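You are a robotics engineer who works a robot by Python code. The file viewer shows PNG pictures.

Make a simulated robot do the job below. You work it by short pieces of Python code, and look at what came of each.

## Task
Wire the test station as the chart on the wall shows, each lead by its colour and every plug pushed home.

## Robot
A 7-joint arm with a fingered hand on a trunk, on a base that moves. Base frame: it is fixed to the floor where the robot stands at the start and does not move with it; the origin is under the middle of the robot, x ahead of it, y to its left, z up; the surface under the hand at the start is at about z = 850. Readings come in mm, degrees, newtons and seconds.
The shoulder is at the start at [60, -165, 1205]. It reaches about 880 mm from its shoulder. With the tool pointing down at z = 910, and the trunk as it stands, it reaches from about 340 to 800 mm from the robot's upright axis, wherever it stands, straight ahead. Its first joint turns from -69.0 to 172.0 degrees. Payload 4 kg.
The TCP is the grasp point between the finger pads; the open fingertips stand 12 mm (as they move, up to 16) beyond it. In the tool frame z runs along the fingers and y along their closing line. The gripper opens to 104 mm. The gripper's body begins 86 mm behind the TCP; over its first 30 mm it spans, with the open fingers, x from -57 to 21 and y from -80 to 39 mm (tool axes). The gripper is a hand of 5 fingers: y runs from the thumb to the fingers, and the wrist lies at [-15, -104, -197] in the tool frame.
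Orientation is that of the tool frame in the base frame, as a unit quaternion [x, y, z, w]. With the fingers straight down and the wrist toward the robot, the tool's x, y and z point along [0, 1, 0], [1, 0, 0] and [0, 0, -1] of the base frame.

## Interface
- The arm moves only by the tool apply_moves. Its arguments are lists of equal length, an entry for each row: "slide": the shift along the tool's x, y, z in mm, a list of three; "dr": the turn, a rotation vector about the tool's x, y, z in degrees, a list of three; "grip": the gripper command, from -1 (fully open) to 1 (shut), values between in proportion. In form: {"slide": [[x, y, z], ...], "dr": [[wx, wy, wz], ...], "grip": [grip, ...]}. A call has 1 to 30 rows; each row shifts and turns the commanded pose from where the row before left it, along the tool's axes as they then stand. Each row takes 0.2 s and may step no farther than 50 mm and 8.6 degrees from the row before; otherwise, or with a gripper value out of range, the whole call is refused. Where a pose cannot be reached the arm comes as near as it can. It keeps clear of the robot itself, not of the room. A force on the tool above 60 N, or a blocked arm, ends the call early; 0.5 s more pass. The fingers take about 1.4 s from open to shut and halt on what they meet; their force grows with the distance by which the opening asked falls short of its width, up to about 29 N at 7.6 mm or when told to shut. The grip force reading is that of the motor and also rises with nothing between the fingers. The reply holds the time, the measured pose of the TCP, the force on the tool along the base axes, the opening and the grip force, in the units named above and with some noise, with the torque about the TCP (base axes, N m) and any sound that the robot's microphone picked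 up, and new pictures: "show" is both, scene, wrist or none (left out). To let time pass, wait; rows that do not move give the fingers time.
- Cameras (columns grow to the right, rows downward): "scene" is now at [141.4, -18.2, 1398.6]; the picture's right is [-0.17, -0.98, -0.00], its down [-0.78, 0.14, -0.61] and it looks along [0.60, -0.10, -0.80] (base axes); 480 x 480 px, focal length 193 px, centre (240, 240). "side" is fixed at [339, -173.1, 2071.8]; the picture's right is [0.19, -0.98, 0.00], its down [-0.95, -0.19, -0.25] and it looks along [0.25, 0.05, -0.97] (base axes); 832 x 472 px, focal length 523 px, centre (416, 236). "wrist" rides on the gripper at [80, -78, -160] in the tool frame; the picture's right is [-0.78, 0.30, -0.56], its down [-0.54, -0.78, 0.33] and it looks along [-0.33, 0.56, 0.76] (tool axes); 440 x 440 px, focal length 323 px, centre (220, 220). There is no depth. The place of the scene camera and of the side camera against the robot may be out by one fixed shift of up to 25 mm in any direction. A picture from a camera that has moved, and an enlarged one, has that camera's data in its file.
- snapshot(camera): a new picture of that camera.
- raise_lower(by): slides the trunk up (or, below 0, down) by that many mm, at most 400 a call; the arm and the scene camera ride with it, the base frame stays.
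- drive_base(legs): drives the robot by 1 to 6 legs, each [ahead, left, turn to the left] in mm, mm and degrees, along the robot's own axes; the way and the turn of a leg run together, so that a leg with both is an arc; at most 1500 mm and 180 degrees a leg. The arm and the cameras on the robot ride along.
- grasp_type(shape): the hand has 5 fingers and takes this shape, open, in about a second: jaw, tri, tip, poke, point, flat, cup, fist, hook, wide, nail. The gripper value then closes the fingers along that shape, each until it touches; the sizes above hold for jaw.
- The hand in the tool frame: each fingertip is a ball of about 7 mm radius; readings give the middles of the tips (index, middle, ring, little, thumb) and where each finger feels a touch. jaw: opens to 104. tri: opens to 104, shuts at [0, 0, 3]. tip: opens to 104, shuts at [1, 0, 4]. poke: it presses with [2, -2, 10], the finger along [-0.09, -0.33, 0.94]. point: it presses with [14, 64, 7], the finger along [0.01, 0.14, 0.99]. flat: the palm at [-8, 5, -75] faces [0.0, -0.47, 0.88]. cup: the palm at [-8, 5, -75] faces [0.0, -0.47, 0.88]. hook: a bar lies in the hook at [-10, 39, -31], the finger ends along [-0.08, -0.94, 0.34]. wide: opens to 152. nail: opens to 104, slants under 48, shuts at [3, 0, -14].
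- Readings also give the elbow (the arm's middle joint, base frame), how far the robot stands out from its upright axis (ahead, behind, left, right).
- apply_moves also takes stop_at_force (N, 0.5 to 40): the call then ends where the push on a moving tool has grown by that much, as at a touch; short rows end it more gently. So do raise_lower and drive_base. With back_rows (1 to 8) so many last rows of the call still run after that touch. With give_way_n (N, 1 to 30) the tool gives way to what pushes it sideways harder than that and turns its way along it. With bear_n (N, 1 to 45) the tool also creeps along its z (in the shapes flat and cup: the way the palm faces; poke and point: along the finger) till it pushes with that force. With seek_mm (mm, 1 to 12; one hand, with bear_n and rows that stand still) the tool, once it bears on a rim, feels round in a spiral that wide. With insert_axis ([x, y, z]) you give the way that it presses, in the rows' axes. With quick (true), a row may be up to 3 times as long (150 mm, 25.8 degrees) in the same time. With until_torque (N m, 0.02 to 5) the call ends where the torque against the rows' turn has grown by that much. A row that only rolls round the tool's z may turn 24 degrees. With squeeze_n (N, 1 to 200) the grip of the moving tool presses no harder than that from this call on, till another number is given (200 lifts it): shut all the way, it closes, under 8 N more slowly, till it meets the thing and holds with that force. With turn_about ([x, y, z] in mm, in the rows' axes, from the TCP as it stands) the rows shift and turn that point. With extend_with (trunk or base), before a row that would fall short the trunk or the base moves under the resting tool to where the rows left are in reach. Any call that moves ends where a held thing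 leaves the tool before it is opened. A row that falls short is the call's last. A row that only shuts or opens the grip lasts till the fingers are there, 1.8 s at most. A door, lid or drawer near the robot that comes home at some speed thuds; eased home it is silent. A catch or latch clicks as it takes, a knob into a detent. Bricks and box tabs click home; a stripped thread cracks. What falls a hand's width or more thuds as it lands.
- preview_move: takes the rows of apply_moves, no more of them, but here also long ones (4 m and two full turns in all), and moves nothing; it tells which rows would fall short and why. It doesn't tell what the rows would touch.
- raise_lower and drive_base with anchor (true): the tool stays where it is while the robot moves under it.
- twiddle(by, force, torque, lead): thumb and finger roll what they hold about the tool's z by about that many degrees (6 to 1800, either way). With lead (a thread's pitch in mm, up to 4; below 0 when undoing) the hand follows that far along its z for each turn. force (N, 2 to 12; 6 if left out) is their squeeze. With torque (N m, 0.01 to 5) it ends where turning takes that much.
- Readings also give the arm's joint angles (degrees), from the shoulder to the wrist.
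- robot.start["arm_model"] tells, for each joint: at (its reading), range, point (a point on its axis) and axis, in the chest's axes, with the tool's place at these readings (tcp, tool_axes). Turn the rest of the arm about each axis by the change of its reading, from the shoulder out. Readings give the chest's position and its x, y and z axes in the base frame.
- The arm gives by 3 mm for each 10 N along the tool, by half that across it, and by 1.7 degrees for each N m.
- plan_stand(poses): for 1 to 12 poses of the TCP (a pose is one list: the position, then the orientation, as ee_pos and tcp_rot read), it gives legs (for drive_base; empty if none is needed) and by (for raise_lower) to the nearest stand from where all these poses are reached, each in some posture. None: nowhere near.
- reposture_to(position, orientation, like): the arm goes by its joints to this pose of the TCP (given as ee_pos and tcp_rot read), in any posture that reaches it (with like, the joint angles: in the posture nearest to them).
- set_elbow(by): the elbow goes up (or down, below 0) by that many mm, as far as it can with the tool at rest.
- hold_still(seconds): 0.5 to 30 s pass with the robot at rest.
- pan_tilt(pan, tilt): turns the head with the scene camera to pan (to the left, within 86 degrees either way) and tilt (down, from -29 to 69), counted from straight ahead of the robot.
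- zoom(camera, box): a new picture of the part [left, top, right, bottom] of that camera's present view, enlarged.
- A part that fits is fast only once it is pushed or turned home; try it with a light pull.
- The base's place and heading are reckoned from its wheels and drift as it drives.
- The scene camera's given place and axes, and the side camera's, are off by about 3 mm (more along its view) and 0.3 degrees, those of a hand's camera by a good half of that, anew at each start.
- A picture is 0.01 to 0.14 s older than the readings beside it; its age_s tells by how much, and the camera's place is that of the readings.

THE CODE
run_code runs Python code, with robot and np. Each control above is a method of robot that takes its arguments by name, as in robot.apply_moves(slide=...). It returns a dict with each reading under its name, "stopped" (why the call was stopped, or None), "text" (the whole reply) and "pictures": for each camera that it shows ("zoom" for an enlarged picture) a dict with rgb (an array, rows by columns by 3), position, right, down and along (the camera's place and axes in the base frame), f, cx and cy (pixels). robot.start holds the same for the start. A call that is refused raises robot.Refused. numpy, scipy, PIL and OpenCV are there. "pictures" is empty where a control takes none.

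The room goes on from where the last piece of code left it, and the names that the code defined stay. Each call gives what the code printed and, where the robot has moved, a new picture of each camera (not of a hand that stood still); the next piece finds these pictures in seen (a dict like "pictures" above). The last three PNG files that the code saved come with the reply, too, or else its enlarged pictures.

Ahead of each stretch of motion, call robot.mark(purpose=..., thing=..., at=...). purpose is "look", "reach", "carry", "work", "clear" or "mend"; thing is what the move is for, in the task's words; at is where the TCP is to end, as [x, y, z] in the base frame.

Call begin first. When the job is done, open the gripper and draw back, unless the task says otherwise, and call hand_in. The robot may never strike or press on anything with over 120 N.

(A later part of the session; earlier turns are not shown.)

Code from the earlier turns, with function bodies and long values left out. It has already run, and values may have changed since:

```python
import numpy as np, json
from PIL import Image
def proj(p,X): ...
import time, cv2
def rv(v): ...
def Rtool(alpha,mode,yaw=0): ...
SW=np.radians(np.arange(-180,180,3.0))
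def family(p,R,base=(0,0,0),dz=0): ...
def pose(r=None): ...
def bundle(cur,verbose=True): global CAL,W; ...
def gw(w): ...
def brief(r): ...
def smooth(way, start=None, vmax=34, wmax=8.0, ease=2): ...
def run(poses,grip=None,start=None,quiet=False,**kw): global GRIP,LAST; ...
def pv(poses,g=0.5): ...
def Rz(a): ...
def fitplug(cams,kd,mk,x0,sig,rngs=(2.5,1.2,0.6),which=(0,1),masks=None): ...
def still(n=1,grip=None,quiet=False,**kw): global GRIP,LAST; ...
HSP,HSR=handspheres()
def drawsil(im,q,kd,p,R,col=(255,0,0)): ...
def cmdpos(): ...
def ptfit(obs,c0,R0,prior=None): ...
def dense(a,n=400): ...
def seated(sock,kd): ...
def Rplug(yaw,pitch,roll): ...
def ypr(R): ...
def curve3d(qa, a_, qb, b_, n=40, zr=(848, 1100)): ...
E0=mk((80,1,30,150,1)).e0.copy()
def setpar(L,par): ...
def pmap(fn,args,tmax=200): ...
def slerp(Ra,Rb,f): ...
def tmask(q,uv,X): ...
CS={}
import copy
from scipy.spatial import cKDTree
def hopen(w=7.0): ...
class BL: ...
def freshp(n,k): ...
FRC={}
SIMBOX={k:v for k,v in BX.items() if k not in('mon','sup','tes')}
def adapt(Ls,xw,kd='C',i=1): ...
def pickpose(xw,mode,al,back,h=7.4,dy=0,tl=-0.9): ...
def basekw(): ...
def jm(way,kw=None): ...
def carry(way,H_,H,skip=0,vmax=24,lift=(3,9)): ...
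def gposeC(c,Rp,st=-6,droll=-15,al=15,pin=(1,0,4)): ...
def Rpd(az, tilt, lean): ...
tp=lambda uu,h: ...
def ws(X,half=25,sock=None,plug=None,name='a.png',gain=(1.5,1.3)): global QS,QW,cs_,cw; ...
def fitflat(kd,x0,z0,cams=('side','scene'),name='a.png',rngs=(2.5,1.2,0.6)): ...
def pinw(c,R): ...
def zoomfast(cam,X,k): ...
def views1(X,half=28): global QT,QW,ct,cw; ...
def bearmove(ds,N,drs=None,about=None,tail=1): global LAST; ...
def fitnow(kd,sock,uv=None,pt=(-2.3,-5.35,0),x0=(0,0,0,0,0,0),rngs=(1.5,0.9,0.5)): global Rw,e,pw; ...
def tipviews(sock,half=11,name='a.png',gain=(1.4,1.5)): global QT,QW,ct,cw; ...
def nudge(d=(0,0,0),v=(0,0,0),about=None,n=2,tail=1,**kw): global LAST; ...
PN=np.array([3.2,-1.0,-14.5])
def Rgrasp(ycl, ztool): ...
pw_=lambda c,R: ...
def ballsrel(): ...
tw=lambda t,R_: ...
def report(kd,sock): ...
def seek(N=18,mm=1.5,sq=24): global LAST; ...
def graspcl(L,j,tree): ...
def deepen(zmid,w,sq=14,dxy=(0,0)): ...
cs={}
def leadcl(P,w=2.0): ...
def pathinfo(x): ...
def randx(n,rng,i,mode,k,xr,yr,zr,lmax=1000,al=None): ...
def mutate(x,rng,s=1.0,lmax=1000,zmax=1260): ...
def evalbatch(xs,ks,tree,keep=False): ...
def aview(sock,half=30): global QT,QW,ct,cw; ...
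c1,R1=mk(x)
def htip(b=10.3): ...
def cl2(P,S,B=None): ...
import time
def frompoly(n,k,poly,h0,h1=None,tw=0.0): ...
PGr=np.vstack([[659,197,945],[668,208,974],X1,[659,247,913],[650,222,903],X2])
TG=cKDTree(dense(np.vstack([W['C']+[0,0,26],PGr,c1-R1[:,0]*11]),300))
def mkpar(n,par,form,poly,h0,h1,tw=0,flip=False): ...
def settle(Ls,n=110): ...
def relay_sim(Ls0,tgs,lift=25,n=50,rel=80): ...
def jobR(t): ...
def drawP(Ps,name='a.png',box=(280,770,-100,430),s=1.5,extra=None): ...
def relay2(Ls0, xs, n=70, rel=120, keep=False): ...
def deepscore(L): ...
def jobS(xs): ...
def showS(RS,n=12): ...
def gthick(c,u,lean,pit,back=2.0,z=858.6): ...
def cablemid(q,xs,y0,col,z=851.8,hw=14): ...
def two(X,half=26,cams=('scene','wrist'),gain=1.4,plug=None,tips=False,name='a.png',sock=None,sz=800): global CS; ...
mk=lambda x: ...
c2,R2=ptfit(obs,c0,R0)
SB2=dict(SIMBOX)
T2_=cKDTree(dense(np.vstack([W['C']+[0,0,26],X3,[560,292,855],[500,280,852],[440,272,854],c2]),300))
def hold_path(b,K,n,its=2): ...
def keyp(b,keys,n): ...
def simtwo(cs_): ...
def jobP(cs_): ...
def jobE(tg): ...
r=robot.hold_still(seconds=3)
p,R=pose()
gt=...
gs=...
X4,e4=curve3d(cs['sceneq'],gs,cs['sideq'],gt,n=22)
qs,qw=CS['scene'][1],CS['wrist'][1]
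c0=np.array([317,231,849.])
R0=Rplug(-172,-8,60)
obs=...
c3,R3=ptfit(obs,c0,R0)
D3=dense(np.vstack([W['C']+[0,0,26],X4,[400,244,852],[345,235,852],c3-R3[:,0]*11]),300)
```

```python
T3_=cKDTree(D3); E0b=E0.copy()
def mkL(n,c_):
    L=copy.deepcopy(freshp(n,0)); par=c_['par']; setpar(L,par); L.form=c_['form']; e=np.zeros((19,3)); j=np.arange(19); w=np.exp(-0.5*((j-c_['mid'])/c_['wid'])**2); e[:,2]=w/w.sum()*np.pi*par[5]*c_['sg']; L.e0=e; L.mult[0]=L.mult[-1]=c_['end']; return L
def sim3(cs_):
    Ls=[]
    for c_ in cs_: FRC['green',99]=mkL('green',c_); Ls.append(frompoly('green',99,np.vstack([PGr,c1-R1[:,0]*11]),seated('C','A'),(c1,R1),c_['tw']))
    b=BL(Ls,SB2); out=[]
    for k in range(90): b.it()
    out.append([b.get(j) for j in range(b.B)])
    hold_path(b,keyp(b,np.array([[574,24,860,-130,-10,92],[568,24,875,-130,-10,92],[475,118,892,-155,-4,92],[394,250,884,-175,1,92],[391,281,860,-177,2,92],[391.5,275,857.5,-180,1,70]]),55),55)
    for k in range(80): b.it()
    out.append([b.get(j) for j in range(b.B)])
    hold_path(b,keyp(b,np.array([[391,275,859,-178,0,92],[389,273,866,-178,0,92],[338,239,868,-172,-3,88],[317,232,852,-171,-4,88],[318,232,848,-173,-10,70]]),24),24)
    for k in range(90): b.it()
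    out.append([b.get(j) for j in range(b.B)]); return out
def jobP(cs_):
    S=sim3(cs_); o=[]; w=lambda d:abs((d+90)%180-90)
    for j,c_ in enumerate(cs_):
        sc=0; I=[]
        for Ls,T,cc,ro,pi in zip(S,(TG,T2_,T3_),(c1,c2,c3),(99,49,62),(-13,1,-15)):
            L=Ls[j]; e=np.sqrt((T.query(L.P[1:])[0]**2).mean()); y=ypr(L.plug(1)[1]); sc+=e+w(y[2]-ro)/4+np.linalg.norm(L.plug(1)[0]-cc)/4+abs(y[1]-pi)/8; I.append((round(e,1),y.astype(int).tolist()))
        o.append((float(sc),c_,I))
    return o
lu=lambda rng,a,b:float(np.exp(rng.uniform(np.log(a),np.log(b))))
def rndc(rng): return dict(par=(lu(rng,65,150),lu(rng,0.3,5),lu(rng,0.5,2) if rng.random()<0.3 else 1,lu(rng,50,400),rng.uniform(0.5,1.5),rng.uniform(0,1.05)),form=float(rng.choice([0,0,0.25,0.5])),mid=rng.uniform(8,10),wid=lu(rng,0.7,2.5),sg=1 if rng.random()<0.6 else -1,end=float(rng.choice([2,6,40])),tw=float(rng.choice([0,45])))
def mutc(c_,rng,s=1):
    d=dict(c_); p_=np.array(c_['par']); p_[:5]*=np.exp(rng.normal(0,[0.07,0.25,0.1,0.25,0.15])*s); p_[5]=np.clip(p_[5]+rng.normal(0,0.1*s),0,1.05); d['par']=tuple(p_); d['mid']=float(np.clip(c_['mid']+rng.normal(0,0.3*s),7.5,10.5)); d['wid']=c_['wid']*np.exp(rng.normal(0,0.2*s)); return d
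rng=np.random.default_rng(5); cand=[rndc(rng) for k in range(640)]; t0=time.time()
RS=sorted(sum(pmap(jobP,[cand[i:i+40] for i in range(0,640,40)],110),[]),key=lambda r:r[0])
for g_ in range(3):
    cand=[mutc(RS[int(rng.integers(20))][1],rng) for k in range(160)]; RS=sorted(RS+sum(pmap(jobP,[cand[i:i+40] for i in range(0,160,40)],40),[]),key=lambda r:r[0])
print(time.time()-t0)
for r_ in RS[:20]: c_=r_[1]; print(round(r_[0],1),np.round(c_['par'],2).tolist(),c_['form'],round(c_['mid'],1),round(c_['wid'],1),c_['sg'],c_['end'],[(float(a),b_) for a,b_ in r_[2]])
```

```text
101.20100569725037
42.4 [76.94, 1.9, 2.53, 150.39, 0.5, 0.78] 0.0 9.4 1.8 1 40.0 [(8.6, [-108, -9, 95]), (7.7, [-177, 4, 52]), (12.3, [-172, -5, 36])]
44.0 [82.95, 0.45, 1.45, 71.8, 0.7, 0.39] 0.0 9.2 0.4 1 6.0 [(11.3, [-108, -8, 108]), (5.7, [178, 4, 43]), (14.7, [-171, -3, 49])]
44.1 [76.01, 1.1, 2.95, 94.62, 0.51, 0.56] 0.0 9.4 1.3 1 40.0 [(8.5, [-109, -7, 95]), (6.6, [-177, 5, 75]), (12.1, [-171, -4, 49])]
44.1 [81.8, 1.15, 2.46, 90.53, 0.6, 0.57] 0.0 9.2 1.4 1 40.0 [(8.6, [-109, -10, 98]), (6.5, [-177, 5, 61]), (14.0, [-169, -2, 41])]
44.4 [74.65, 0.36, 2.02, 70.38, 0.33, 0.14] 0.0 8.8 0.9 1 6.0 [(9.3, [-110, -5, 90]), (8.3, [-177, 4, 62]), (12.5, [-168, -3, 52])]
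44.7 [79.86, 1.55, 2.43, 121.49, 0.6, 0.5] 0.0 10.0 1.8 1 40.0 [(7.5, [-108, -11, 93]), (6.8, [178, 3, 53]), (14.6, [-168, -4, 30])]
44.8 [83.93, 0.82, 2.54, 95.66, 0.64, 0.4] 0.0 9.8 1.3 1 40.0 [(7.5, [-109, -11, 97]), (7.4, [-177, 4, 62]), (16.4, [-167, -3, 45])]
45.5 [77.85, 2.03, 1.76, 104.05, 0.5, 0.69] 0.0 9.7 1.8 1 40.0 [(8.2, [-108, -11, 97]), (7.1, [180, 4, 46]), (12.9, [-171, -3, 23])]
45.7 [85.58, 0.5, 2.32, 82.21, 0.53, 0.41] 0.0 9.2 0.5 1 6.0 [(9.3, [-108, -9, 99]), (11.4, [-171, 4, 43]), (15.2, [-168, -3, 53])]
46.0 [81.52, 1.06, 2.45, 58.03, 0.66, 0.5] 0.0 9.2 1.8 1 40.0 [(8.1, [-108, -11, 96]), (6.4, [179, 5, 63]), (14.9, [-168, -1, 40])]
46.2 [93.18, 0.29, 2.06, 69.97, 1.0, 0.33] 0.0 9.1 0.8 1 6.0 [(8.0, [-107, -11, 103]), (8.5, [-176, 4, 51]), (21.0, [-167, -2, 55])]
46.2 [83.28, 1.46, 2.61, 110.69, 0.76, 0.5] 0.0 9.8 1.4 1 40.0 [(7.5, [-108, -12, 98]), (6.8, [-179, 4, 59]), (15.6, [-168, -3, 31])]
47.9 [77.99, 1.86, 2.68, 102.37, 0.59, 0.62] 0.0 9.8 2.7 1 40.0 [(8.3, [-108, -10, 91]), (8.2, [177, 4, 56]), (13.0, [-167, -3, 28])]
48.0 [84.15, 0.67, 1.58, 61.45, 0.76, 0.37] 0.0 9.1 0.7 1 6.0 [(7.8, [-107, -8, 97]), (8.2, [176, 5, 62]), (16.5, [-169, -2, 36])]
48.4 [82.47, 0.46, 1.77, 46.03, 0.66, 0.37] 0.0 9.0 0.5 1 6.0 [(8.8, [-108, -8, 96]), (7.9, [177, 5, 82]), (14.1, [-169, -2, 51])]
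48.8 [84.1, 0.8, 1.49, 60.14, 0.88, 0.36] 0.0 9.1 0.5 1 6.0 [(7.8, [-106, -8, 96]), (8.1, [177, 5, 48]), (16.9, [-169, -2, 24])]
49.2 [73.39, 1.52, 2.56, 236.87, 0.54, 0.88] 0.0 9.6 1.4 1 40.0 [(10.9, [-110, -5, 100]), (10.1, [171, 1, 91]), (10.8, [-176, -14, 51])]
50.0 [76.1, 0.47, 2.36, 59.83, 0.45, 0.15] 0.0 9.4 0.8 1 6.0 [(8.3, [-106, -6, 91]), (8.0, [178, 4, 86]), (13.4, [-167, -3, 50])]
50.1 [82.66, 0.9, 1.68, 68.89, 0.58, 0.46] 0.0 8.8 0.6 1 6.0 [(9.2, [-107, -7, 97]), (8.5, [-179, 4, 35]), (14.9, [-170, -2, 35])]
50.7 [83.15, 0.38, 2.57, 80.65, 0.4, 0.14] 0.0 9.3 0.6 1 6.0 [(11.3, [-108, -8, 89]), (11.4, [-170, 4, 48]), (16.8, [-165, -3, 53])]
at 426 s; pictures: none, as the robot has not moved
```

```python
ENS=[RS[i][1] for i in (0,1,2,3,5,7,10,13,16)]; LG1,LG2,LG3=sim3(ENS)
def jobE(tg):
    Ls=[L for t in tg for L in LG3]; b=BL(Ls,SB2); keys=[np.array([[318,232,848,-173,-10,t[5]],[(318+t[0])/2,(232+t[1])/2,t[6],(t[2]-173)/2,-5,t[5]],[t[0],t[1],t[3],t[2],t[4],t[5]]]) for t in tg for L in LG3]
    hold_path(b,keyp(b,keys,30),30)
    for k in range(130): b.it()
    m=len(LG3); return [(t,np.array([np.r_[b.get(i*m+j).plug(1)[0],ypr(b.get(i*m+j).plug(1)[1])] for j in range(m)])) for i,t in enumerate(tg)]
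tg=[(x,y,yw,850,-10,65,h) for x in (320,305) for y,yw in ((232,-175),(190,-170),(150,-165),(110,-160),(70,-155)) for h in (858,900)]
RR=sum(pmap(jobE,[tg[i:i+4] for i in range(0,len(tg),4)],100),[]); RR.sort(key=lambda r:r[0])
for t,Y in RR: print(t,'->',Y[:,:3].mean(0).round(),Y[:,:3].std(0).round(),'yaw',(Y[:,3]%360-360).astype(int).tolist(),'pit',Y[:,4].astype(int).tolist(),'ro',((Y[:,5]+90)%180-90).astype(int).tolist())
```

```text
(305, 70, -155, 850, -10, 65, 858) -> [315.  83. 843.] [6. 3. 5.] yaw [-151, -166, -153, -150, -147, -150, -168, -167, -157] pit [-14, -9, -14, -18, -15, -3, -19, -8, -29] ro [-11, -83, 8, -57, -34, -11, -83, -86, 32]
(305, 70, -155, 850, -10, 65, 900) -> [320.  84. 846.] [6. 5. 4.] yaw [-154, -150, -153, -151, -149, -151, -173, -147, -158] pit [-6, -9, -13, -6, -5, -2, -9, -8, -28] ro [15, 2, 9, -1, -1, -12, -80, 86, 32]
(305, 110, -160, 850, -10, 65, 858) -> [314. 111. 843.] [4. 5. 4.] yaw [-158, -154, -157, -153, -152, -150, -175, -151, -163] pit [-15, -8, -12, -13, -13, -11, -19, -7, -32] ro [18, 26, 38, 7, -1, -19, -78, -4, 55]
(305, 110, -160, 850, -10, 65, 900) -> [314. 113. 843.] [4. 4. 5.] yaw [-158, -155, -157, -154, -152, -154, -176, -151, -163] pit [-15, -8, -12, -13, -13, -9, -20, -7, -31] ro [19, 27, 38, 7, 1, -11, -77, -1, 55]
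(305, 150, -165, 850, -10, 65, 858) -> [313. 149. 843.] [3. 3. 4.] yaw [-164, -160, -162, -159, -158, -158, -156, -157, -167] pit [-15, -8, -11, -11, -11, -9, -16, -6, -33] ro [32, 40, 49, 26, 18, 6, 24, 17, 62]
(305, 150, -165, 850, -10, 65, 900) -> [314. 150. 843.] [3. 3. 4.] yaw [-164, -160, -162, -159, -158, -158, -156, -157, -167] pit [-15, -8, -11, -11, -11, -9, -16, -6, -33] ro [32, 41, 50, 26, 19, 6, 25, 18, 62]
(305, 190, -170, 850, -10, 65, 858) -> [313. 189. 844.] [3. 2. 5.] yaw [-170, -166, -168, -165, -164, -165, -161, -164, -174] pit [-15, -8, -11, -10, -11, -9, -13, -6, -34] ro [36, 45, 52, 32, 25, 14, 37, 25, 64]
(305, 190, -170, 850, -10, 65, 900) -> [313. 189. 844.] [3. 2. 5.] yaw [-170, -166, -168, -165, -164, -165, -161, -163, -174] pit [-14, -8, -11, -10, -11, -9, -13, -6, -34] ro [36, 46, 52, 32, 25, 13, 37, 26, 64]
(305, 232, -175, 850, -10, 65, 858) -> [312. 231. 844.] [3. 2. 5.] yaw [-177, -173, -175, -172, -170, -171, -169, -171, -181] pit [-15, -8, -11, -10, -10, -9, -12, -6, -35] ro [35, 46, 52, 32, 24, 13, 40, 26, 64]
(305, 232, -175, 850, -10, 65, 900) -> [312. 230. 844.] [3. 2. 5.] yaw [-176, -173, -175, -172, -170, -171, -169, -170, -181] pit [-15, -8, -11, -10, -10, -9, -12, -6, -34] ro [34, 46, 52, 32, 24, 13, 40, 28, 64]
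(320, 70, -155, 850, -10, 65, 858) -> [328.  81. 851.] [4. 4. 2.] yaw [-146, -147, -146, -145, -144, -145, -174, -146, -153] pit [-1, -2, -1, -1, -1, 0, -2, -2, -13] ro [19, 26, 31, 17, 17, 13, -76, 0, 44]
(320, 70, -155, 850, -10, 65, 900) -> [329.  80. 850.] [3. 3. 2.] yaw [-147, -147, -145, -143, -145, -146, -148, -145, -152] pit [-1, -2, 0, 0, 0, 0, -13, -1, -12] ro [21, 31, 30, 16, 16, 15, 14, 19, 43]
(320, 110, -160, 850, -10, 65, 858) -> [328. 110. 850.] [3. 2. 2.] yaw [-150, -151, -151, -149, -148, -148, -147, -148, -157] pit [-1, -3, -1, -1, -1, -1, -8, -2, -13] ro [28, 41, 41, 28, 21, 16, 37, 25, 51]
(320, 110, -160, 850, -10, 65, 900) -> [328. 110. 850.] [3. 2. 2.] yaw [-154, -151, -151, -149, -148, -148, -147, -148, -157] pit [-4, -3, -1, -1, -1, -1, -8, -2, -12] ro [30, 42, 41, 28, 21, 16, 38, 26, 50]
(320, 150, -165, 850, -10, 65, 858) -> [326. 148. 850.] [2. 1. 2.] yaw [-160, -155, -158, -155, -155, -154, -151, -153, -161] pit [-5, -3, -3, -1, -3, -1, -3, -2, -14] ro [36, 48, 49, 37, 29, 19, 52, 34, 52]
(320, 150, -165, 850, -10, 65, 900) -> [326. 149. 850.] [2. 2. 2.] yaw [-160, -155, -158, -154, -155, -155, -151, -153, -162] pit [-5, -3, -3, -1, -3, -1, -3, -2, -15] ro [36, 48, 49, 37, 29, 19, 52, 35, 53]
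(320, 190, -170, 850, -10, 65, 858) -> [325. 188. 850.] [2. 1. 2.] yaw [-166, -162, -163, -162, -161, -165, -158, -160, -168] pit [-6, -3, -4, -2, -4, -4, -2, -2, -14] ro [37, 50, 49, 42, 31, 23, 56, 37, 52]
(320, 190, -170, 850, -10, 65, 900) -> [325. 188. 850.] [1. 1. 2.] yaw [-166, -162, -163, -163, -161, -164, -157, -160, -169] pit [-6, -3, -4, -2, -4, -3, -2, -2, -15] ro [37, 50, 49, 42, 31, 25, 56, 38, 53]
(320, 232, -175, 850, -10, 65, 858) -> [324. 230. 850.] [2. 1. 2.] yaw [-172, -169, -170, -169, -167, -170, -165, -168, -176] pit [-5, -3, -4, -2, -4, -3, -2, -2, -15] ro [36, 51, 49, 41, 30, 22, 56, 37, 52]
(320, 232, -175, 850, -10, 65, 900) -> [325. 230. 850.] [2. 1. 2.] yaw [-172, -170, -170, -169, -168, -168, -166, -167, -177] pit [-5, -3, -4, -2, -4, -1, -2, -2, -15] ro [36, 51, 49, 41, 30, 22, 57, 38, 53]
at 426 s; pictures: none, as the robot has not moved
```

```python
kw0=basekw()
for dz in (-135,-30,70):
  for x,y,yw in ((319,233,-175),(312,150,-165),(312,100,-158),(314,60,-153)):
    print(dz,y,[(ln,int(jm([g],dict(base=kw0['base'],dz=dz))[0]),cl2([g],hopen(3)).get('table',(15,))[0]) for ln in (0,20,30,40,50) for g in [gthick(np.array([x,y,0.]),Rz(yw)[:,0],ln,14,back=0,z=845)]])
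```

```text
-135 233 [(0, 7, 7.0), (20, 11, -2.4), (30, 15, -4.3), (40, 20, -5.8), (50, 18, -8.8)]
-135 150 [(0, 5, 6.9), (20, 3, 6.1), (30, 4, 1.3), (40, 6, -3.7), (50, 10, -8.8)]
-135 100 [(0, 7, 2.1), (20, 1, 7.4), (30, 0, 3.0), (40, 0, -1.4), (50, 2, -4.8)]
-135 60 [(0, 10, -3.2), (20, 1, 4.5), (30, -99, 3.8), (40, -99, -0.2), (50, -99, -3.2)]
-30 233 [(0, 14, 7.0), (20, 16, -2.4), (30, 20, -4.3), (40, 24, -5.8), (50, 23, -8.8)]
-30 150 [(0, 12, 6.9), (20, 8, 6.1), (30, 9, 1.3), (40, 12, -3.7), (50, 15, -8.8)]
-30 100 [(0, 14, 2.1), (20, 7, 7.4), (30, 6, 3.0), (40, 6, -1.4), (50, 8, -4.8)]
-30 60 [(0, 17, -3.2), (20, 7, 4.5), (30, 4, 3.8), (40, 3, -0.2), (50, 4, -3.2)]
70 233 [(0, 25, 7.0), (20, 18, -2.4), (30, 25, -4.3), (40, 23, -5.8), (50, 22, -8.8)]
70 150 [(0, 24, 6.9), (20, 20, 6.1), (30, 15, 1.3), (40, 17, -3.7), (50, 18, -8.8)]
70 100 [(0, 26, 2.1), (20, 18, 7.4), (30, 17, 3.0), (40, 13, -1.4), (50, 13, -4.8)]
70 60 [(0, 29, -3.2), (20, 19, 4.5), (30, 16, 3.8), (40, 15, -0.2), (50, 9, -3.2)]
at 426 s; pictures: none, as the robot has not moved
```

```python
import itertools
def gwidth(c,Rp,rho=0,psi=0,als=0,fw=0,sg=-1):
    # closing line along sg*plug y, turned by rho about the plug axis, psi about its thickness axis; als: hand pitch at the socket
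    M=Rp@rv([np.radians(rho),0,0])@rv([0,0,np.radians(psi)]); y=sg*M[:,1]; x=M[:,0]; z=np.cross(x,y); a=np.radians(als); z=z*np.cos(a)+x*np.sin(a); R=Rgrasp(y,z)
    return c+Rp[:,0]*fw-R@PN,R
TB={'table':SIMBOX['table']}; So=hopen(4.5); o=[]
for rho,psi,als,fw in itertools.product((0,-10,-15,-20),(-15,-8,0,8,15),(-12,-6,0,8),(-1,2)):
    g=gwidth(c3,R3,rho,psi,als,fw); C_=So@g[1].T+g[0]; lo,hi=TB['table']; d=np.linalg.norm(np.maximum(0,np.maximum(lo-C_,C_-hi)),axis=1)-HSR; o.append((round(d.min(),1),rho,psi,als,fw,int(jm([g])[0]),So[d.argmin()].round().tolist()))
o.sort(reverse=True)
for rho in (-10,-15,-20):
    for a in [a for a in o if a[1]==rho][:7]: print(a)
```

```text
(np.float64(-6.3), -10, -8, -12, 2, 21, [-12.0, 32.0, -28.0])
(np.float64(-7.1), -10, 0, -12, -1, 21, [-31.0, 23.0, -34.0])
(np.float64(-7.9), -10, 0, -12, 2, 21, [-31.0, 23.0, -34.0])
(np.float64(-8.4), -10, 0, -6, -1, 20, [-31.0, 23.0, -34.0])
(np.float64(-8.4), -10, -8, -6, 2, 23, [-12.0, 32.0, -28.0])
(np.float64(-9.2), -10, 0, -6, 2, 20, [-31.0, 23.0, -34.0])
(np.float64(-9.2), -10, -8, -12, -1, 22, [-12.0, 32.0, -28.0])
(np.float64(-4.6), -15, 0, -12, -1, 20, [-12.0, 32.0, -28.0])
(np.float64(-5.0), -15, 0, -12, 2, 19, [-31.0, 23.0, -34.0])
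(np.float64(-5.5), -15, -8, -12, 2, 18, [-12.0, 32.0, -28.0])
(np.float64(-6.5), -15, 0, -6, 2, 22, [-31.0, 23.0, -34.0])
(np.float64(-6.7), -15, 0, -6, -1, 21, [-12.0, 32.0, -28.0])
(np.float64(-7.6), -15, -8, -6, 2, 20, [-12.0, 32.0, -28.0])
(np.float64(-7.9), -15, 8, -12, -1, 13, [-31.0, 23.0, -34.0])
(np.float64(-2.1), -20, 0, -12, 2, 16, [-31.0, 23.0, -34.0])
(np.float64(-3.7), -20, 0, -12, -1, 17, [-12.0, 32.0, -28.0])
(np.float64(-3.8), -20, 0, -6, 2, 19, [-31.0, 23.0, -34.0])
(np.float64(-4.7), -20, 8, -12, -1, 15, [-31.0, 23.0, -34.0])
(np.float64(-4.7), -20, -8, -12, 2, 15, [-12.0, 32.0, -28.0])
(np.float64(-5.5), -20, 8, -12, 2, 15, [-31.0, 23.0, -34.0])
(np.float64(-5.7), -20, 0, 0, 2, 21, [-31.0, 23.0, -34.0])
at 426 s; pictures: none, as the robot has not moved
```

```python
for dz in (-135,-70,0,70):
    print(dz,'P1',[int(jm([(W['P1']+[0,0,14]-Rtool(a,'TD',yw)@PN,Rtool(a,'TD',yw))],dict(base=kw0['base'],dz=dz))[0]) for a in (-10,0,10,20) for yw in (0,)],
      'edge',[int(jm([gthick(np.array([308,115,0.]),Rz(-160)[:,0],ln,16,back=0,z=843)],dict(base=kw0['base'],dz=dz))[0]) for ln in (-10,0,15,30)])
R_=Rtool(5,'TD'); print(cl2([(W['P1']+[0,0,h]-R_@PN,R_) for h in (30,20,12)],hopen(2)))
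```

```text
-135 P1 [0, 1, 7, 24] edge [8, 4, 0, -99]
-70 P1 [0, 0, 3, 15] edge [13, 8, 3, 2]
0 P1 [8, 1, 3, 9] edge [20, 15, 10, 8]
70 P1 [29, 9, 5, 8] edge [30, 24, 19, 15]
{'ph1': (4.4, 2, [2, -28, -16]), 'ph2': (10.9, 2, [2, -41, -18]), 'white': (3.7, 2, [2, -41, -18])}
at 426 s; pictures: none, as the robot has not moved
```

```python
def P1pose(a,yw=0,h=14): R_=Rtool(a,'TD',yw); return (W['P1']+[0,0,h]-R_@PN,R_)
for dz in (-250,-135,0,100):
  for a in (0,10):
    f=family(*P1pose(a),base=kw0['base'],dz=dz); q,m=f[0][0]; sw=np.degrees(SW); ok=(sw>15)&(sw<150)&(q[:,4]<20); j=np.where(ok,m,-99).argmax(); print(dz,a,round(sw[j]),q[j].round().astype(int).tolist(),round(m[j]),f[1][j].round())
o=[]
for bx,by,byw,dz in itertools.product((-120,-61,0,50),(0,60,124,170),(0,20,40),(-200,-130,-50,30,110)):
    k_=dict(base=(bx,by,byw),dz=dz); o.append((jm([P1pose(a) for a in (-5,5)],k_).min(),jm([gthick(np.array([308,115,0.]),Rz(-160)[:,0],ln,16,back=0,z=843) for ln in (0,25)],k_).min(),bx,by,byw,dz))
o.sort(key=lambda a:-min(a[0],a[1]+5)); print(np.array(o[:14]).astype(int).tolist()); o.sort(key=lambda a:-a[0]); print(np.array(o[:10]).astype(int).tolist())
```

```text
-250 0 60 [80, 25, -55, 76, -157, 37, 132] 7 [391. -24. 912.]
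-250 10 84 [98, 29, -82, 72, -139, 34, 147] 25 [ 390.  -44. 1002.]
-135 0 18 [52, 6, -18, 78, -163, 36, 95] 1 [325.  58. 876.]
-135 10 57 [69, 25, -53, 77, -157, 37, 134] 7 [380. -27. 973.]
0 0 18 [41, 6, -19, 71, -163, 19, 91] 1 [287.  45. 964.]
0 10 18 [44, 6, -19, 72, -161, 30, 96] 3 [298.  48. 975.]
100 0 18 [38, 5, -21, 58, -132, 4, 58] 28 [ 271.   48. 1050.]
100 10 18 [39, 5, -20, 61, -155, 16, 88] 9 [ 278.   47. 1056.]
[[34, 28, -120, 170, 20, 110], [49, 23, -120, 170, 40, 110], [43, 22, -120, 124, 40, 110], [27, 21, -120, 124, 20, 30], [33, 19, -120, 170, 20, 30], [30, 19, -61, 170, 20, 110], [39, 18, -120, 60, 40, 110], [21, 25, -120, 60, 20, 30], [26, 16, -61, 170, 40, 110], [20, 25, -120, 124, 20, 110], [20, 20, -120, 170, 0, -200], [19, 19, -120, 170, 0, -130], [18, 16, -120, 0, 40, 110], [18, 13, -120, 124, 40, 30]]
[[49, 23, -120, 170, 40, 110], [43, 22, -120, 124, 40, 110], [39, 18, -120, 60, 40, 110], [34, 28, -120, 170, 20, 110], [33, 19, -120, 170, 20, 30], [30, 19, -61, 170, 20, 110], [27, 21, -120, 124, 20, 30], [26, 16, -61, 170, 40, 110], [26, 12, -120, 170, 40, 30], [21, 25, -120, 60, 20, 30]]
at 426 s; pictures: none, as the robot has not moved
```

```python
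def tclr(g,S=None):
    S=So if S is None else S; C_=S@g[1].T+g[0]; lo,hi=TB['table']; d=np.linalg.norm(np.maximum(0,np.maximum(lo-C_,C_-hi)),axis=1)-HSR; return round(float(d.min()),1)
for x,z,pit in ((312,840,-20),(305,835,-27),(298,829,-35)):
  for y,yw in ((230,-175),(170,-167),(115,-160)):
    print(x,y,[(ro,[(tclr(g),int(jm([g],dict(base=kw0['base'],dz=-30))[0])) for als in (0,12) for g in [gwidth(np.array([x,y,z*1.]),Rplug(yw,pit,ro),-12,0,als,0)]]) for ro in (60,45,30)])
```

```text
312 230 [(60, [(-9.2, 26), (-9.5, 28)]), (45, [(-2.0, 18), (-6.9, 22)]), (30, [(4.9, 12), (-0.9, 17)])]
312 170 [(60, [(-9.2, 15), (-9.5, 20)]), (45, [(-1.7, 9), (-6.9, 14)]), (30, [(5.4, 7), (-0.9, 12)])]
312 115 [(60, [(-5.2, 7), (-9.5, 12)]), (45, [(0.5, 4), (-6.9, 9)]), (30, [(7.0, 5), (-0.7, 10)])]
305 230 [(60, [(-6.1, 24), (-9.5, 26)]), (45, [(-0.3, 15), (-7.5, 18)]), (30, [(6.6, 8), (-1.2, 13)])]
305 170 [(60, [(-1.3, 13), (-8.0, 16)]), (45, [(3.5, 6), (-4.6, 10)]), (30, [(9.5, 4), (1.0, 8)])]
305 115 [(60, [(3.3, 4), (-3.9, 8)]), (45, [(7.5, 1), (-0.6, 5)]), (30, [(12.6, 2), (4.0, 6)])]
298 230 [(60, [(3.2, 22), (-3.2, 23)]), (45, [(8.0, 14), (0.6, 15)]), (30, [(13.8, -2), (5.4, 9)])]
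298 170 [(60, [(8.0, 11), (0.9, 12)]), (45, [(12.5, 4), (4.7, 6)]), (30, [(17.5, -5), (9.1, 4)])]
298 115 [(60, [(12.5, 2), (4.9, 4)]), (45, [(16.7, -99), (8.7, 1)]), (30, [(21.1, -99), (12.7, 2)])]
at 426 s; pictures: none, as the robot has not moved
```

```python
g4=gthick(np.array([317.3,232.3,0.]),Rz(-174)[:,0],-8,14,back=0,z=847.3); g5=gthick(np.array([300,207,0.]),Rz(-172)[:,0],-8,22,back=0,z=836); print(tclr(g4),tclr(g5),jm([g4,g5]))
p,R=pose(); pc=cmdpos(); P1_=smooth([g4],start=(pc,R),vmax=6,wmax=5,ease=1); P2_=smooth([(g4[0]+[-8,-9,0],slerp(g4[1],g5[1],0.4)),g5],start=g4,vmax=10,wmax=5,ease=1); print(len(P1_),len(P2_)); print(pv(P1_+P2_,0.6))
```

```text
6.5 17.3 [7. 1.]
4 5
every row is in reach
at 426 s; pictures: scene, wrist, side
```

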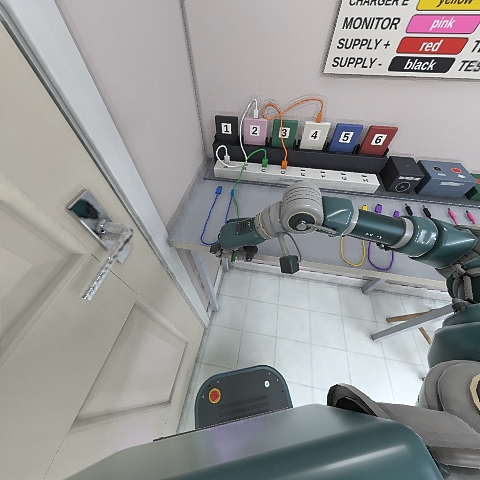

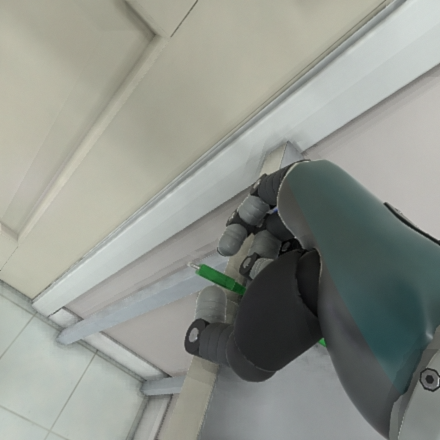

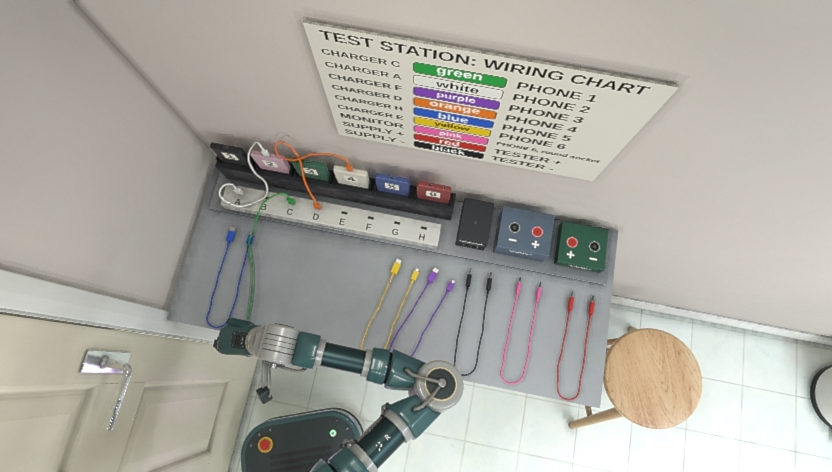

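```python
robot.mark(purpose='mend',thing='green small plug: draw it further over the edge for a side grip',at=g5[0].round().tolist())
r=run(P1_,start=(pc,R),grip=gw(21),stop_at_force=4); r=still(1,grip=1,squeeze_n=7); p,R=pose(); two(p+R@PN,tips=True,name='b.png')
t_=r.get('touch'); ok=t_ and t_[0] and t_[4] and 2<r['gripper_width']<9; print(ok)
if ok:
    pc=cmdpos(); P2_=smooth([(g4[0]+[-8,-9,0],slerp(g4[1],g5[1],0.4)),g5],start=(pc,R),vmax=10,wmax=5,ease=1); r=run(P2_,start=(pc,R),stop_at_force=3)
    p,R=pose(); two(p+R@PN,tips=True)
```

```text
t 427.2 p [323.6, 236.8, 834.7] F [0.0, 0.3, 0.1] T [-0.04, 0.02, 0.0] w 20.9 ff 0.1 q [45, 58, -56, 137, -118, 52, 173] el [287, -223, 942]
   > joints allow a turn about the tool's z of: [0.0, -260.0]
   tips [3.3, 18.2, -13.8] [1.6, -17.4, -15.2]
   err [0.17 0.14 0.24] [ 0.01 -0.2   0.07]
t 428.6 p [323.5, 236.8, 834.7] F [0.5, -0.1, -0.3] T [-0.02, -0.05, -0.02] w 4.7 ff 7.6 q [45, 58, -56, 137, -118, 52, 173] el [287, -223, 942]
   > mean force: [-0.21, -0.14, 0.22]
   > touch: [[3.2, 1.5, -12.8], -, -, -, [2.7, -6.2, -15.5]]
   > joints allow a turn about the tool's z of: [0.0, -260.0]
   tips [3.8, 7.3, -14.0] [2.8, -12.3, -16.2]
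True
t 430.9 p [308.4, 212.7, 823.9] F [0.0, -0.1, 0.0] T [-0.02, 0.0, -0.01] w 2.2 ff 7.2 q [33, 63, -50, 143, -127, 49, 169] el [253, -249, 939]
   > touch: [[1.7, 0.7, -10.3], -, -, -, [1.5, -6.3, -13.1]]
   > joints allow a turn about the tool's z of: [0.0, -240.0]
   tips [4.6, 6.1, -13.0] [2.4, -10.9, -14.8]
   err [ 0.72  0.89 -0.29] [-0.15 -0.04 -0.  ]
at 431 s; pictures: scene, wrist, side, b.png, a.png
```

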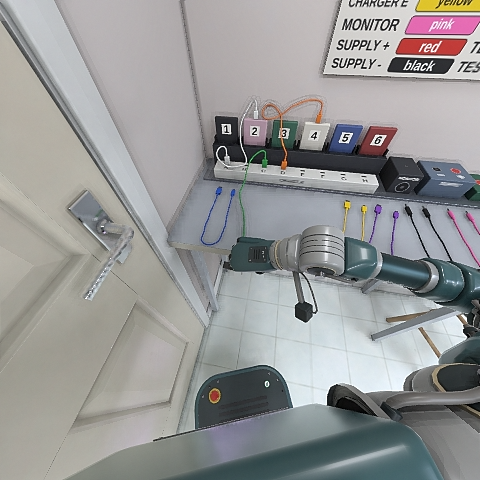

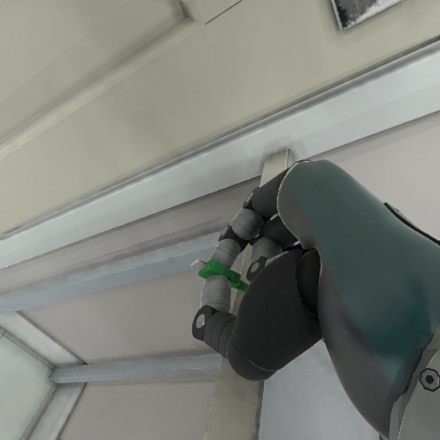

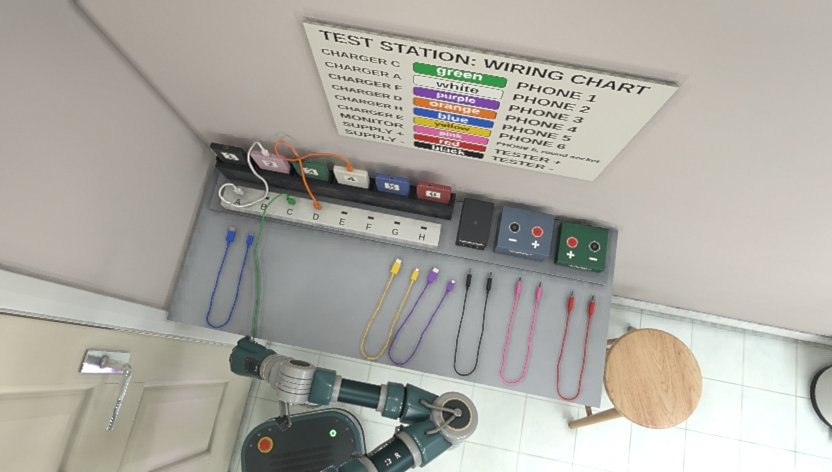

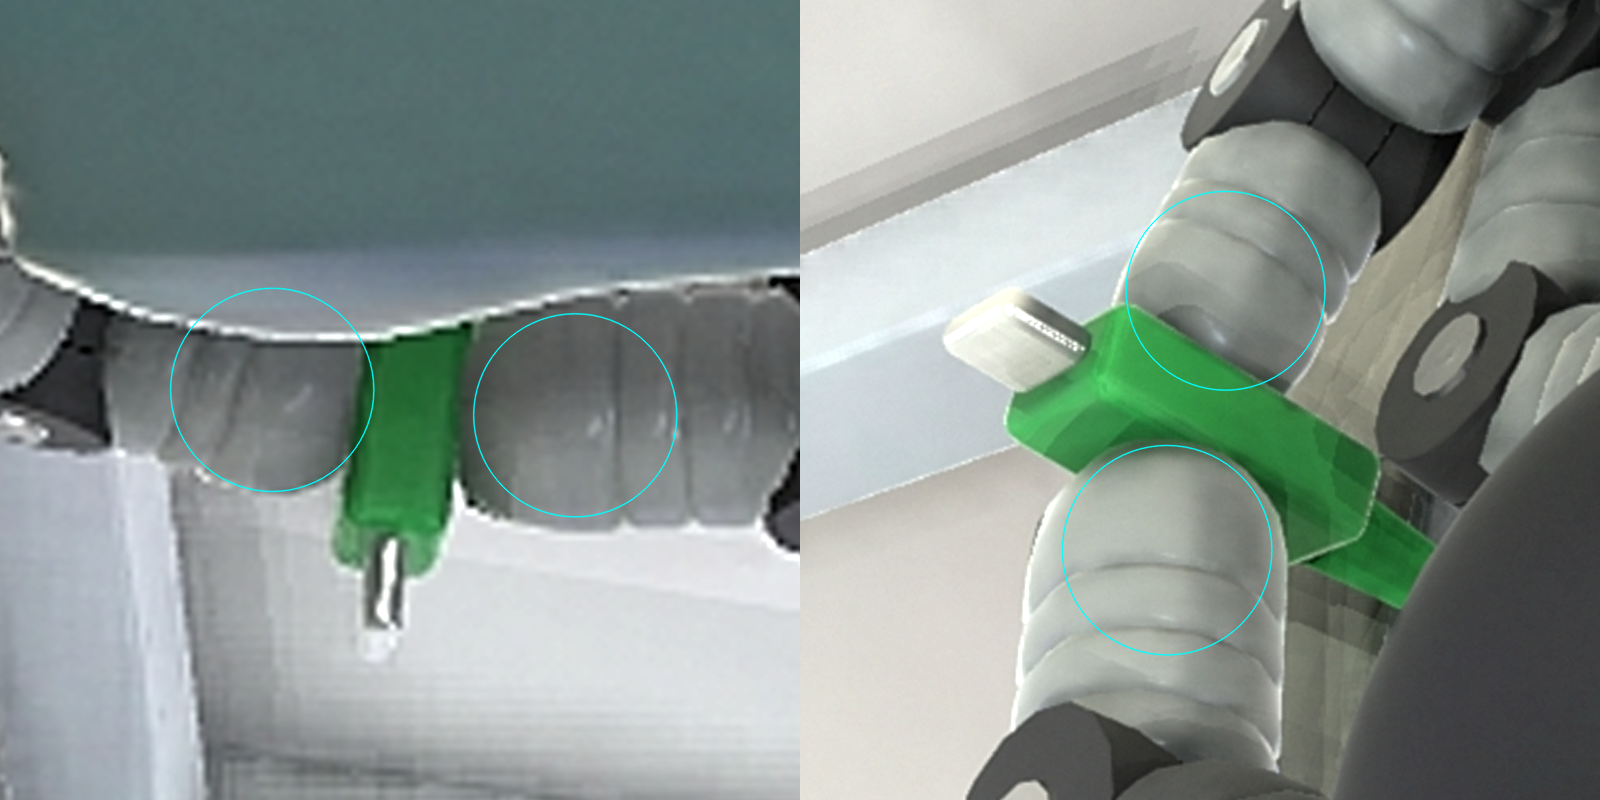

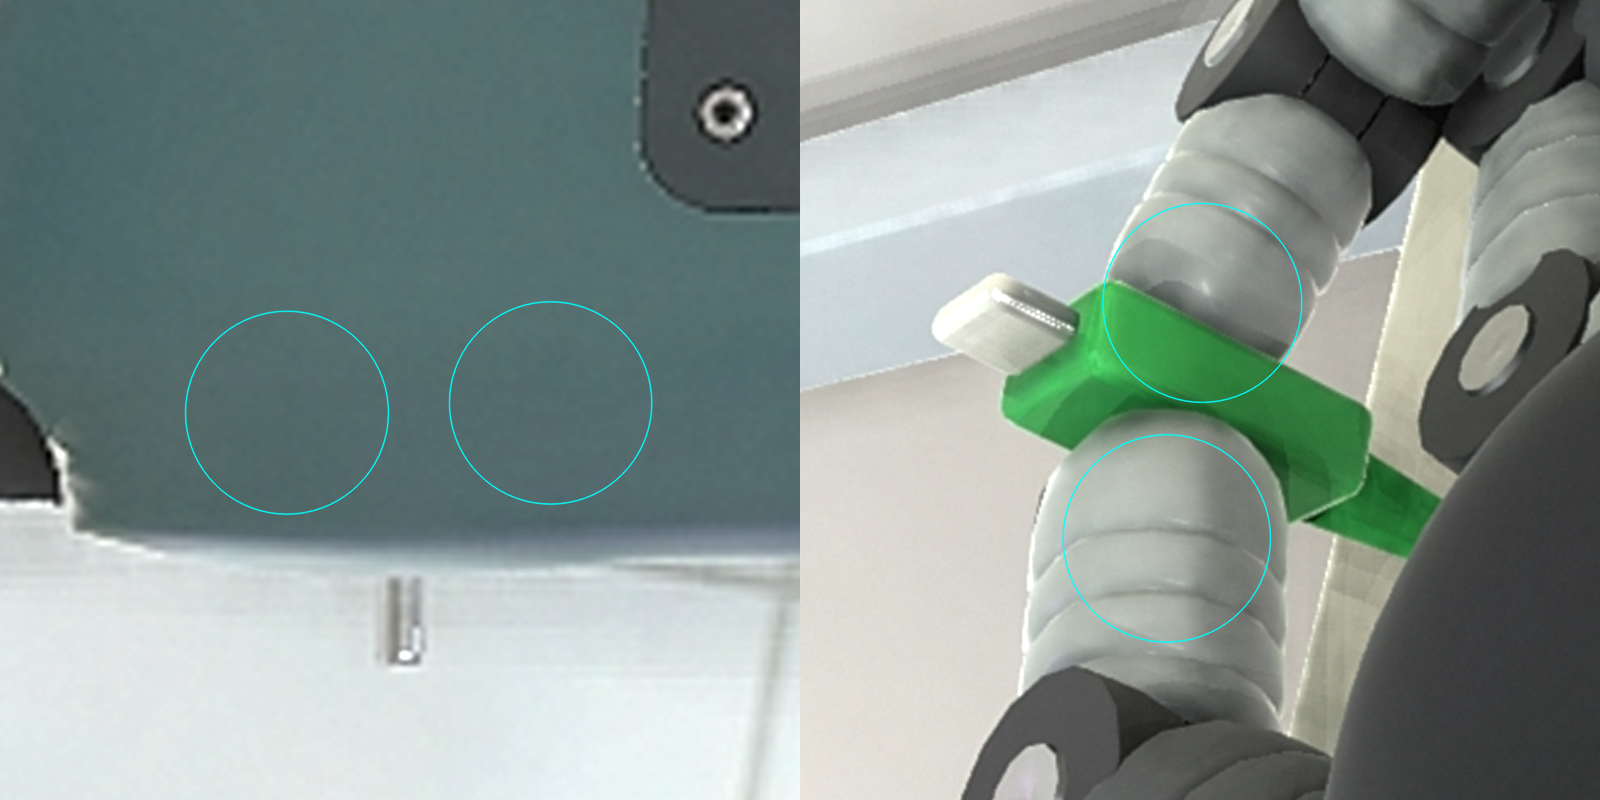

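```python
r=robot.raise_lower(by=110,anchor=True); LAST=r; brief(r)
r=still(2,grip=gw(23)); p,R=pose(); print(p+R@PN); two(p+R@PN+[0,0,-3],tips=True,half=30)
```

```text
t 433.1 p [308.9, 213.0, 821.8] F [-0.2, -0.5, -0.2] T [0.01, 0.01, -0.02] w 1.6 ff 6.8 q [21, 59, -57, 132, -141, 36, 163] el [223, -249, 1013]
   > touch: [[0.9, 1.5, -10.9], -, -, -, [2.0, -6.1, -13.9]]
   tips [4.6, 6.1, -13.0] [2.4, -12.5, -14.1]
t 435.2 p [309.1, 212.8, 822.8] F [-1.1, -0.7, 0.6] T [0.0, 0.02, 0.04] w 22.8 ff 0.1 q [21, 59, -57, 132, -141, 36, 163] el [226, -250, 1015]
   > mean force: [-0.12, -0.29, -0.14]
   > joints allow a turn about the tool's z of: [50.0, -260.0]
   tips [2.9, 18.9, -13.2] [3.5, -19.0, -14.0]
[301.46 208.02 834.65]
at 435 s; pictures: scene, wrist, side, a.png
```

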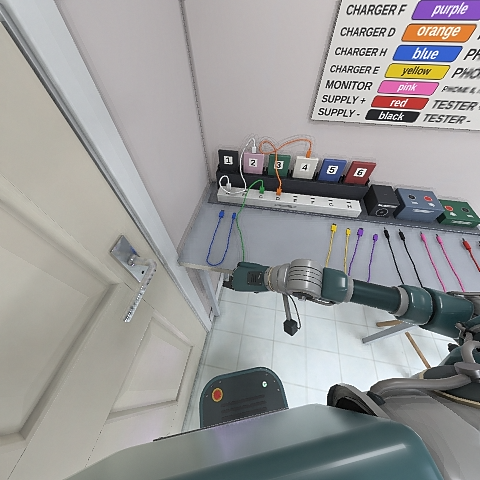

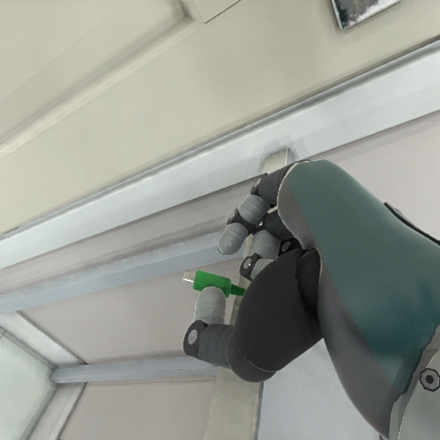

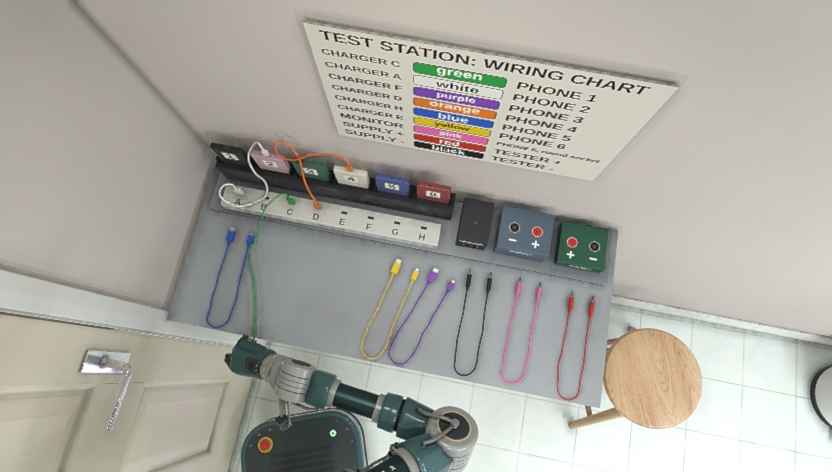

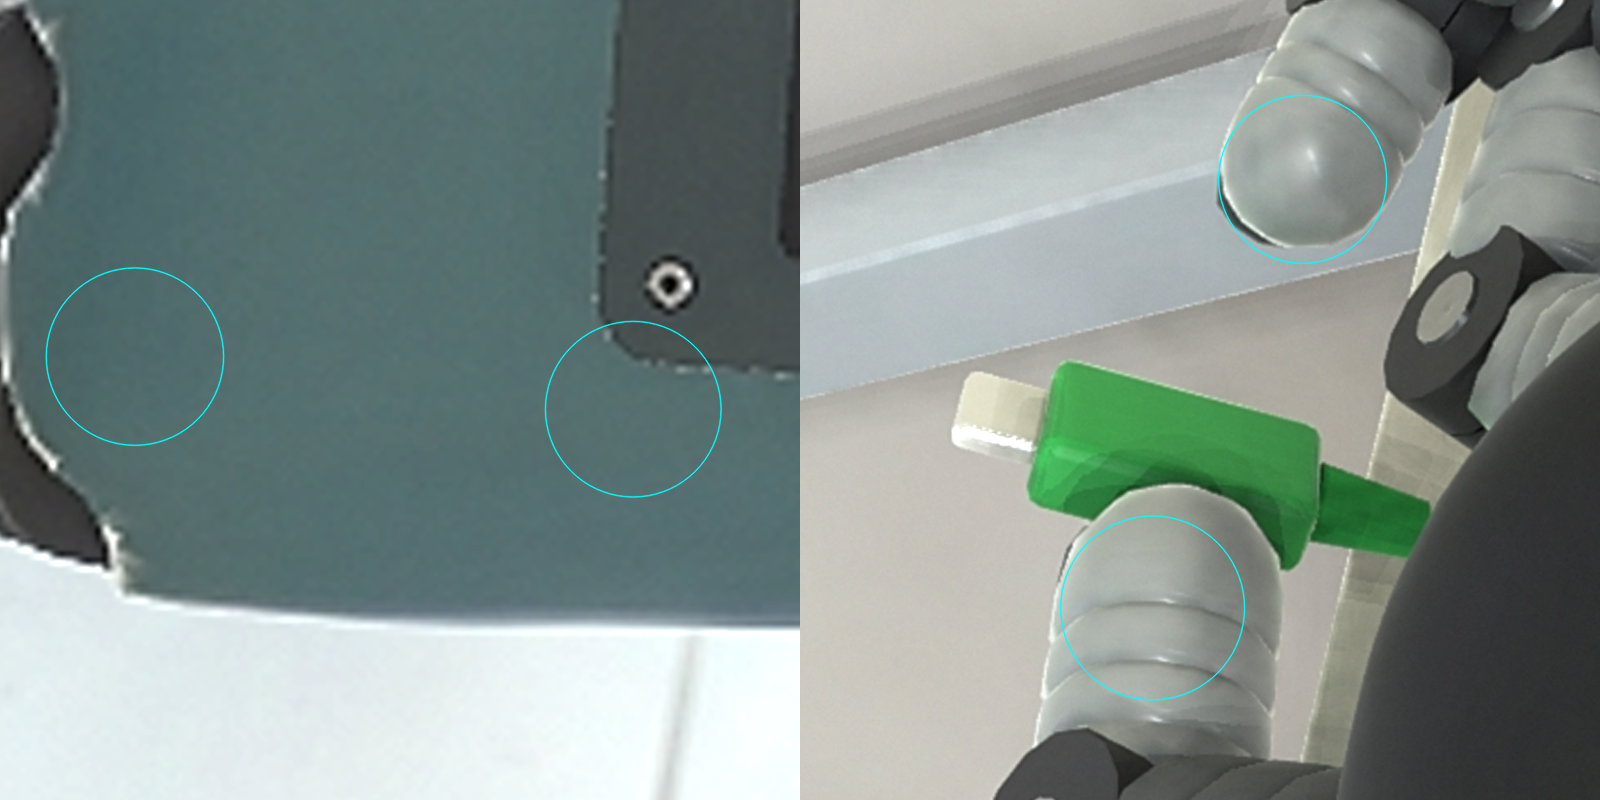

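```python
qw=CS['wrist'][1]; p,R=pose(); c0=p+R@(PN+[0,-4,5]); R0=Rplug(-168,-30,0)
print({k:proj(qw,c0+R0@np.array(v)).round().tolist() for k,v in dict(ff=(11,-6,3.5),fr=(-11,-6,3.5),nf=(11,6,3.5),nr=(-11,6,3.5),bnf=(11,6,-3.5)).items()})
obs=[(qw,(10.6,-5.6,3.1),(264,366),2),(qw,(-10.6,-5.6,3.1),(516,429),2),(qw,(10.6,5.6,-3.1),(233,496),2),(qw,(-10.6,5.6,-3.1),(492,566),2),(qw,(10.6,5.5,3.0),(248,440),5),(qw,(17.0,-3.7,0.9),(171,374),2),(qw,(17.0,3.7,-0.9),(154,440),2),(qw,(-19,0,0),(622,530),5)]
c4,R4=ptfit(obs,c0,R0); print(c4,ypr(R4),'in tool',R.T@(c4-p),'edge z',(c4-R4[:,0]*(338-c4[0])/-R4[0,0]))
mk=lambda x:(c4+x[:3],rv(np.radians(x[3:]))@R4); x,fr,Qs=fitplug([CS['wrist'][0]],'C',mk,np.zeros(6),np.array([2,2,2,6,6,6.]),masks=tmask,rngs=(0.8,0.5,0.4)); c5,R5=mk(x); print(x,fr,c5,ypr(R5),R.T@(c5-p))
out=[]
for c_,R_ in ((c4,R4),(c5,R5)): im=cv2.convertScaleAbs(qw['rgb'],alpha=1.4); drawsil(im,qw,'C',c_,R_); out.append(im)
Image.fromarray(np.hstack(out)).save('a.png')
```

```text
{'ff': [281.0, 316.0], 'fr': [537.0, 411.0], 'nf': [258.0, 458.0], 'nr': [523.0, 550.0], 'bnf': [218.0, 494.0]}
fit [  4.87   3.96  -4.5  -19.39 -18.79 -22.56] res [-1.6 -2.2  0.2  0.4 -2.6  0.6  0.5  0.3 -0.2 -2.1  1.2  0.7  1.1 -0.1 -3.  -1.2]
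[308.65 209.34 824.79] [-173.  -46.   28.] in tool [-0.02 -2.87 -2.81] edge z [338.   212.69 855.05]
[-1.58 -1.14  1.49 -4.3  -0.65 -5.04] 0.9873417721518988 [307.07 208.19 826.28] [-174.  -46.   34.] [ 1.   -3.42 -4.97]
at 435 s; pictures: a.png
```

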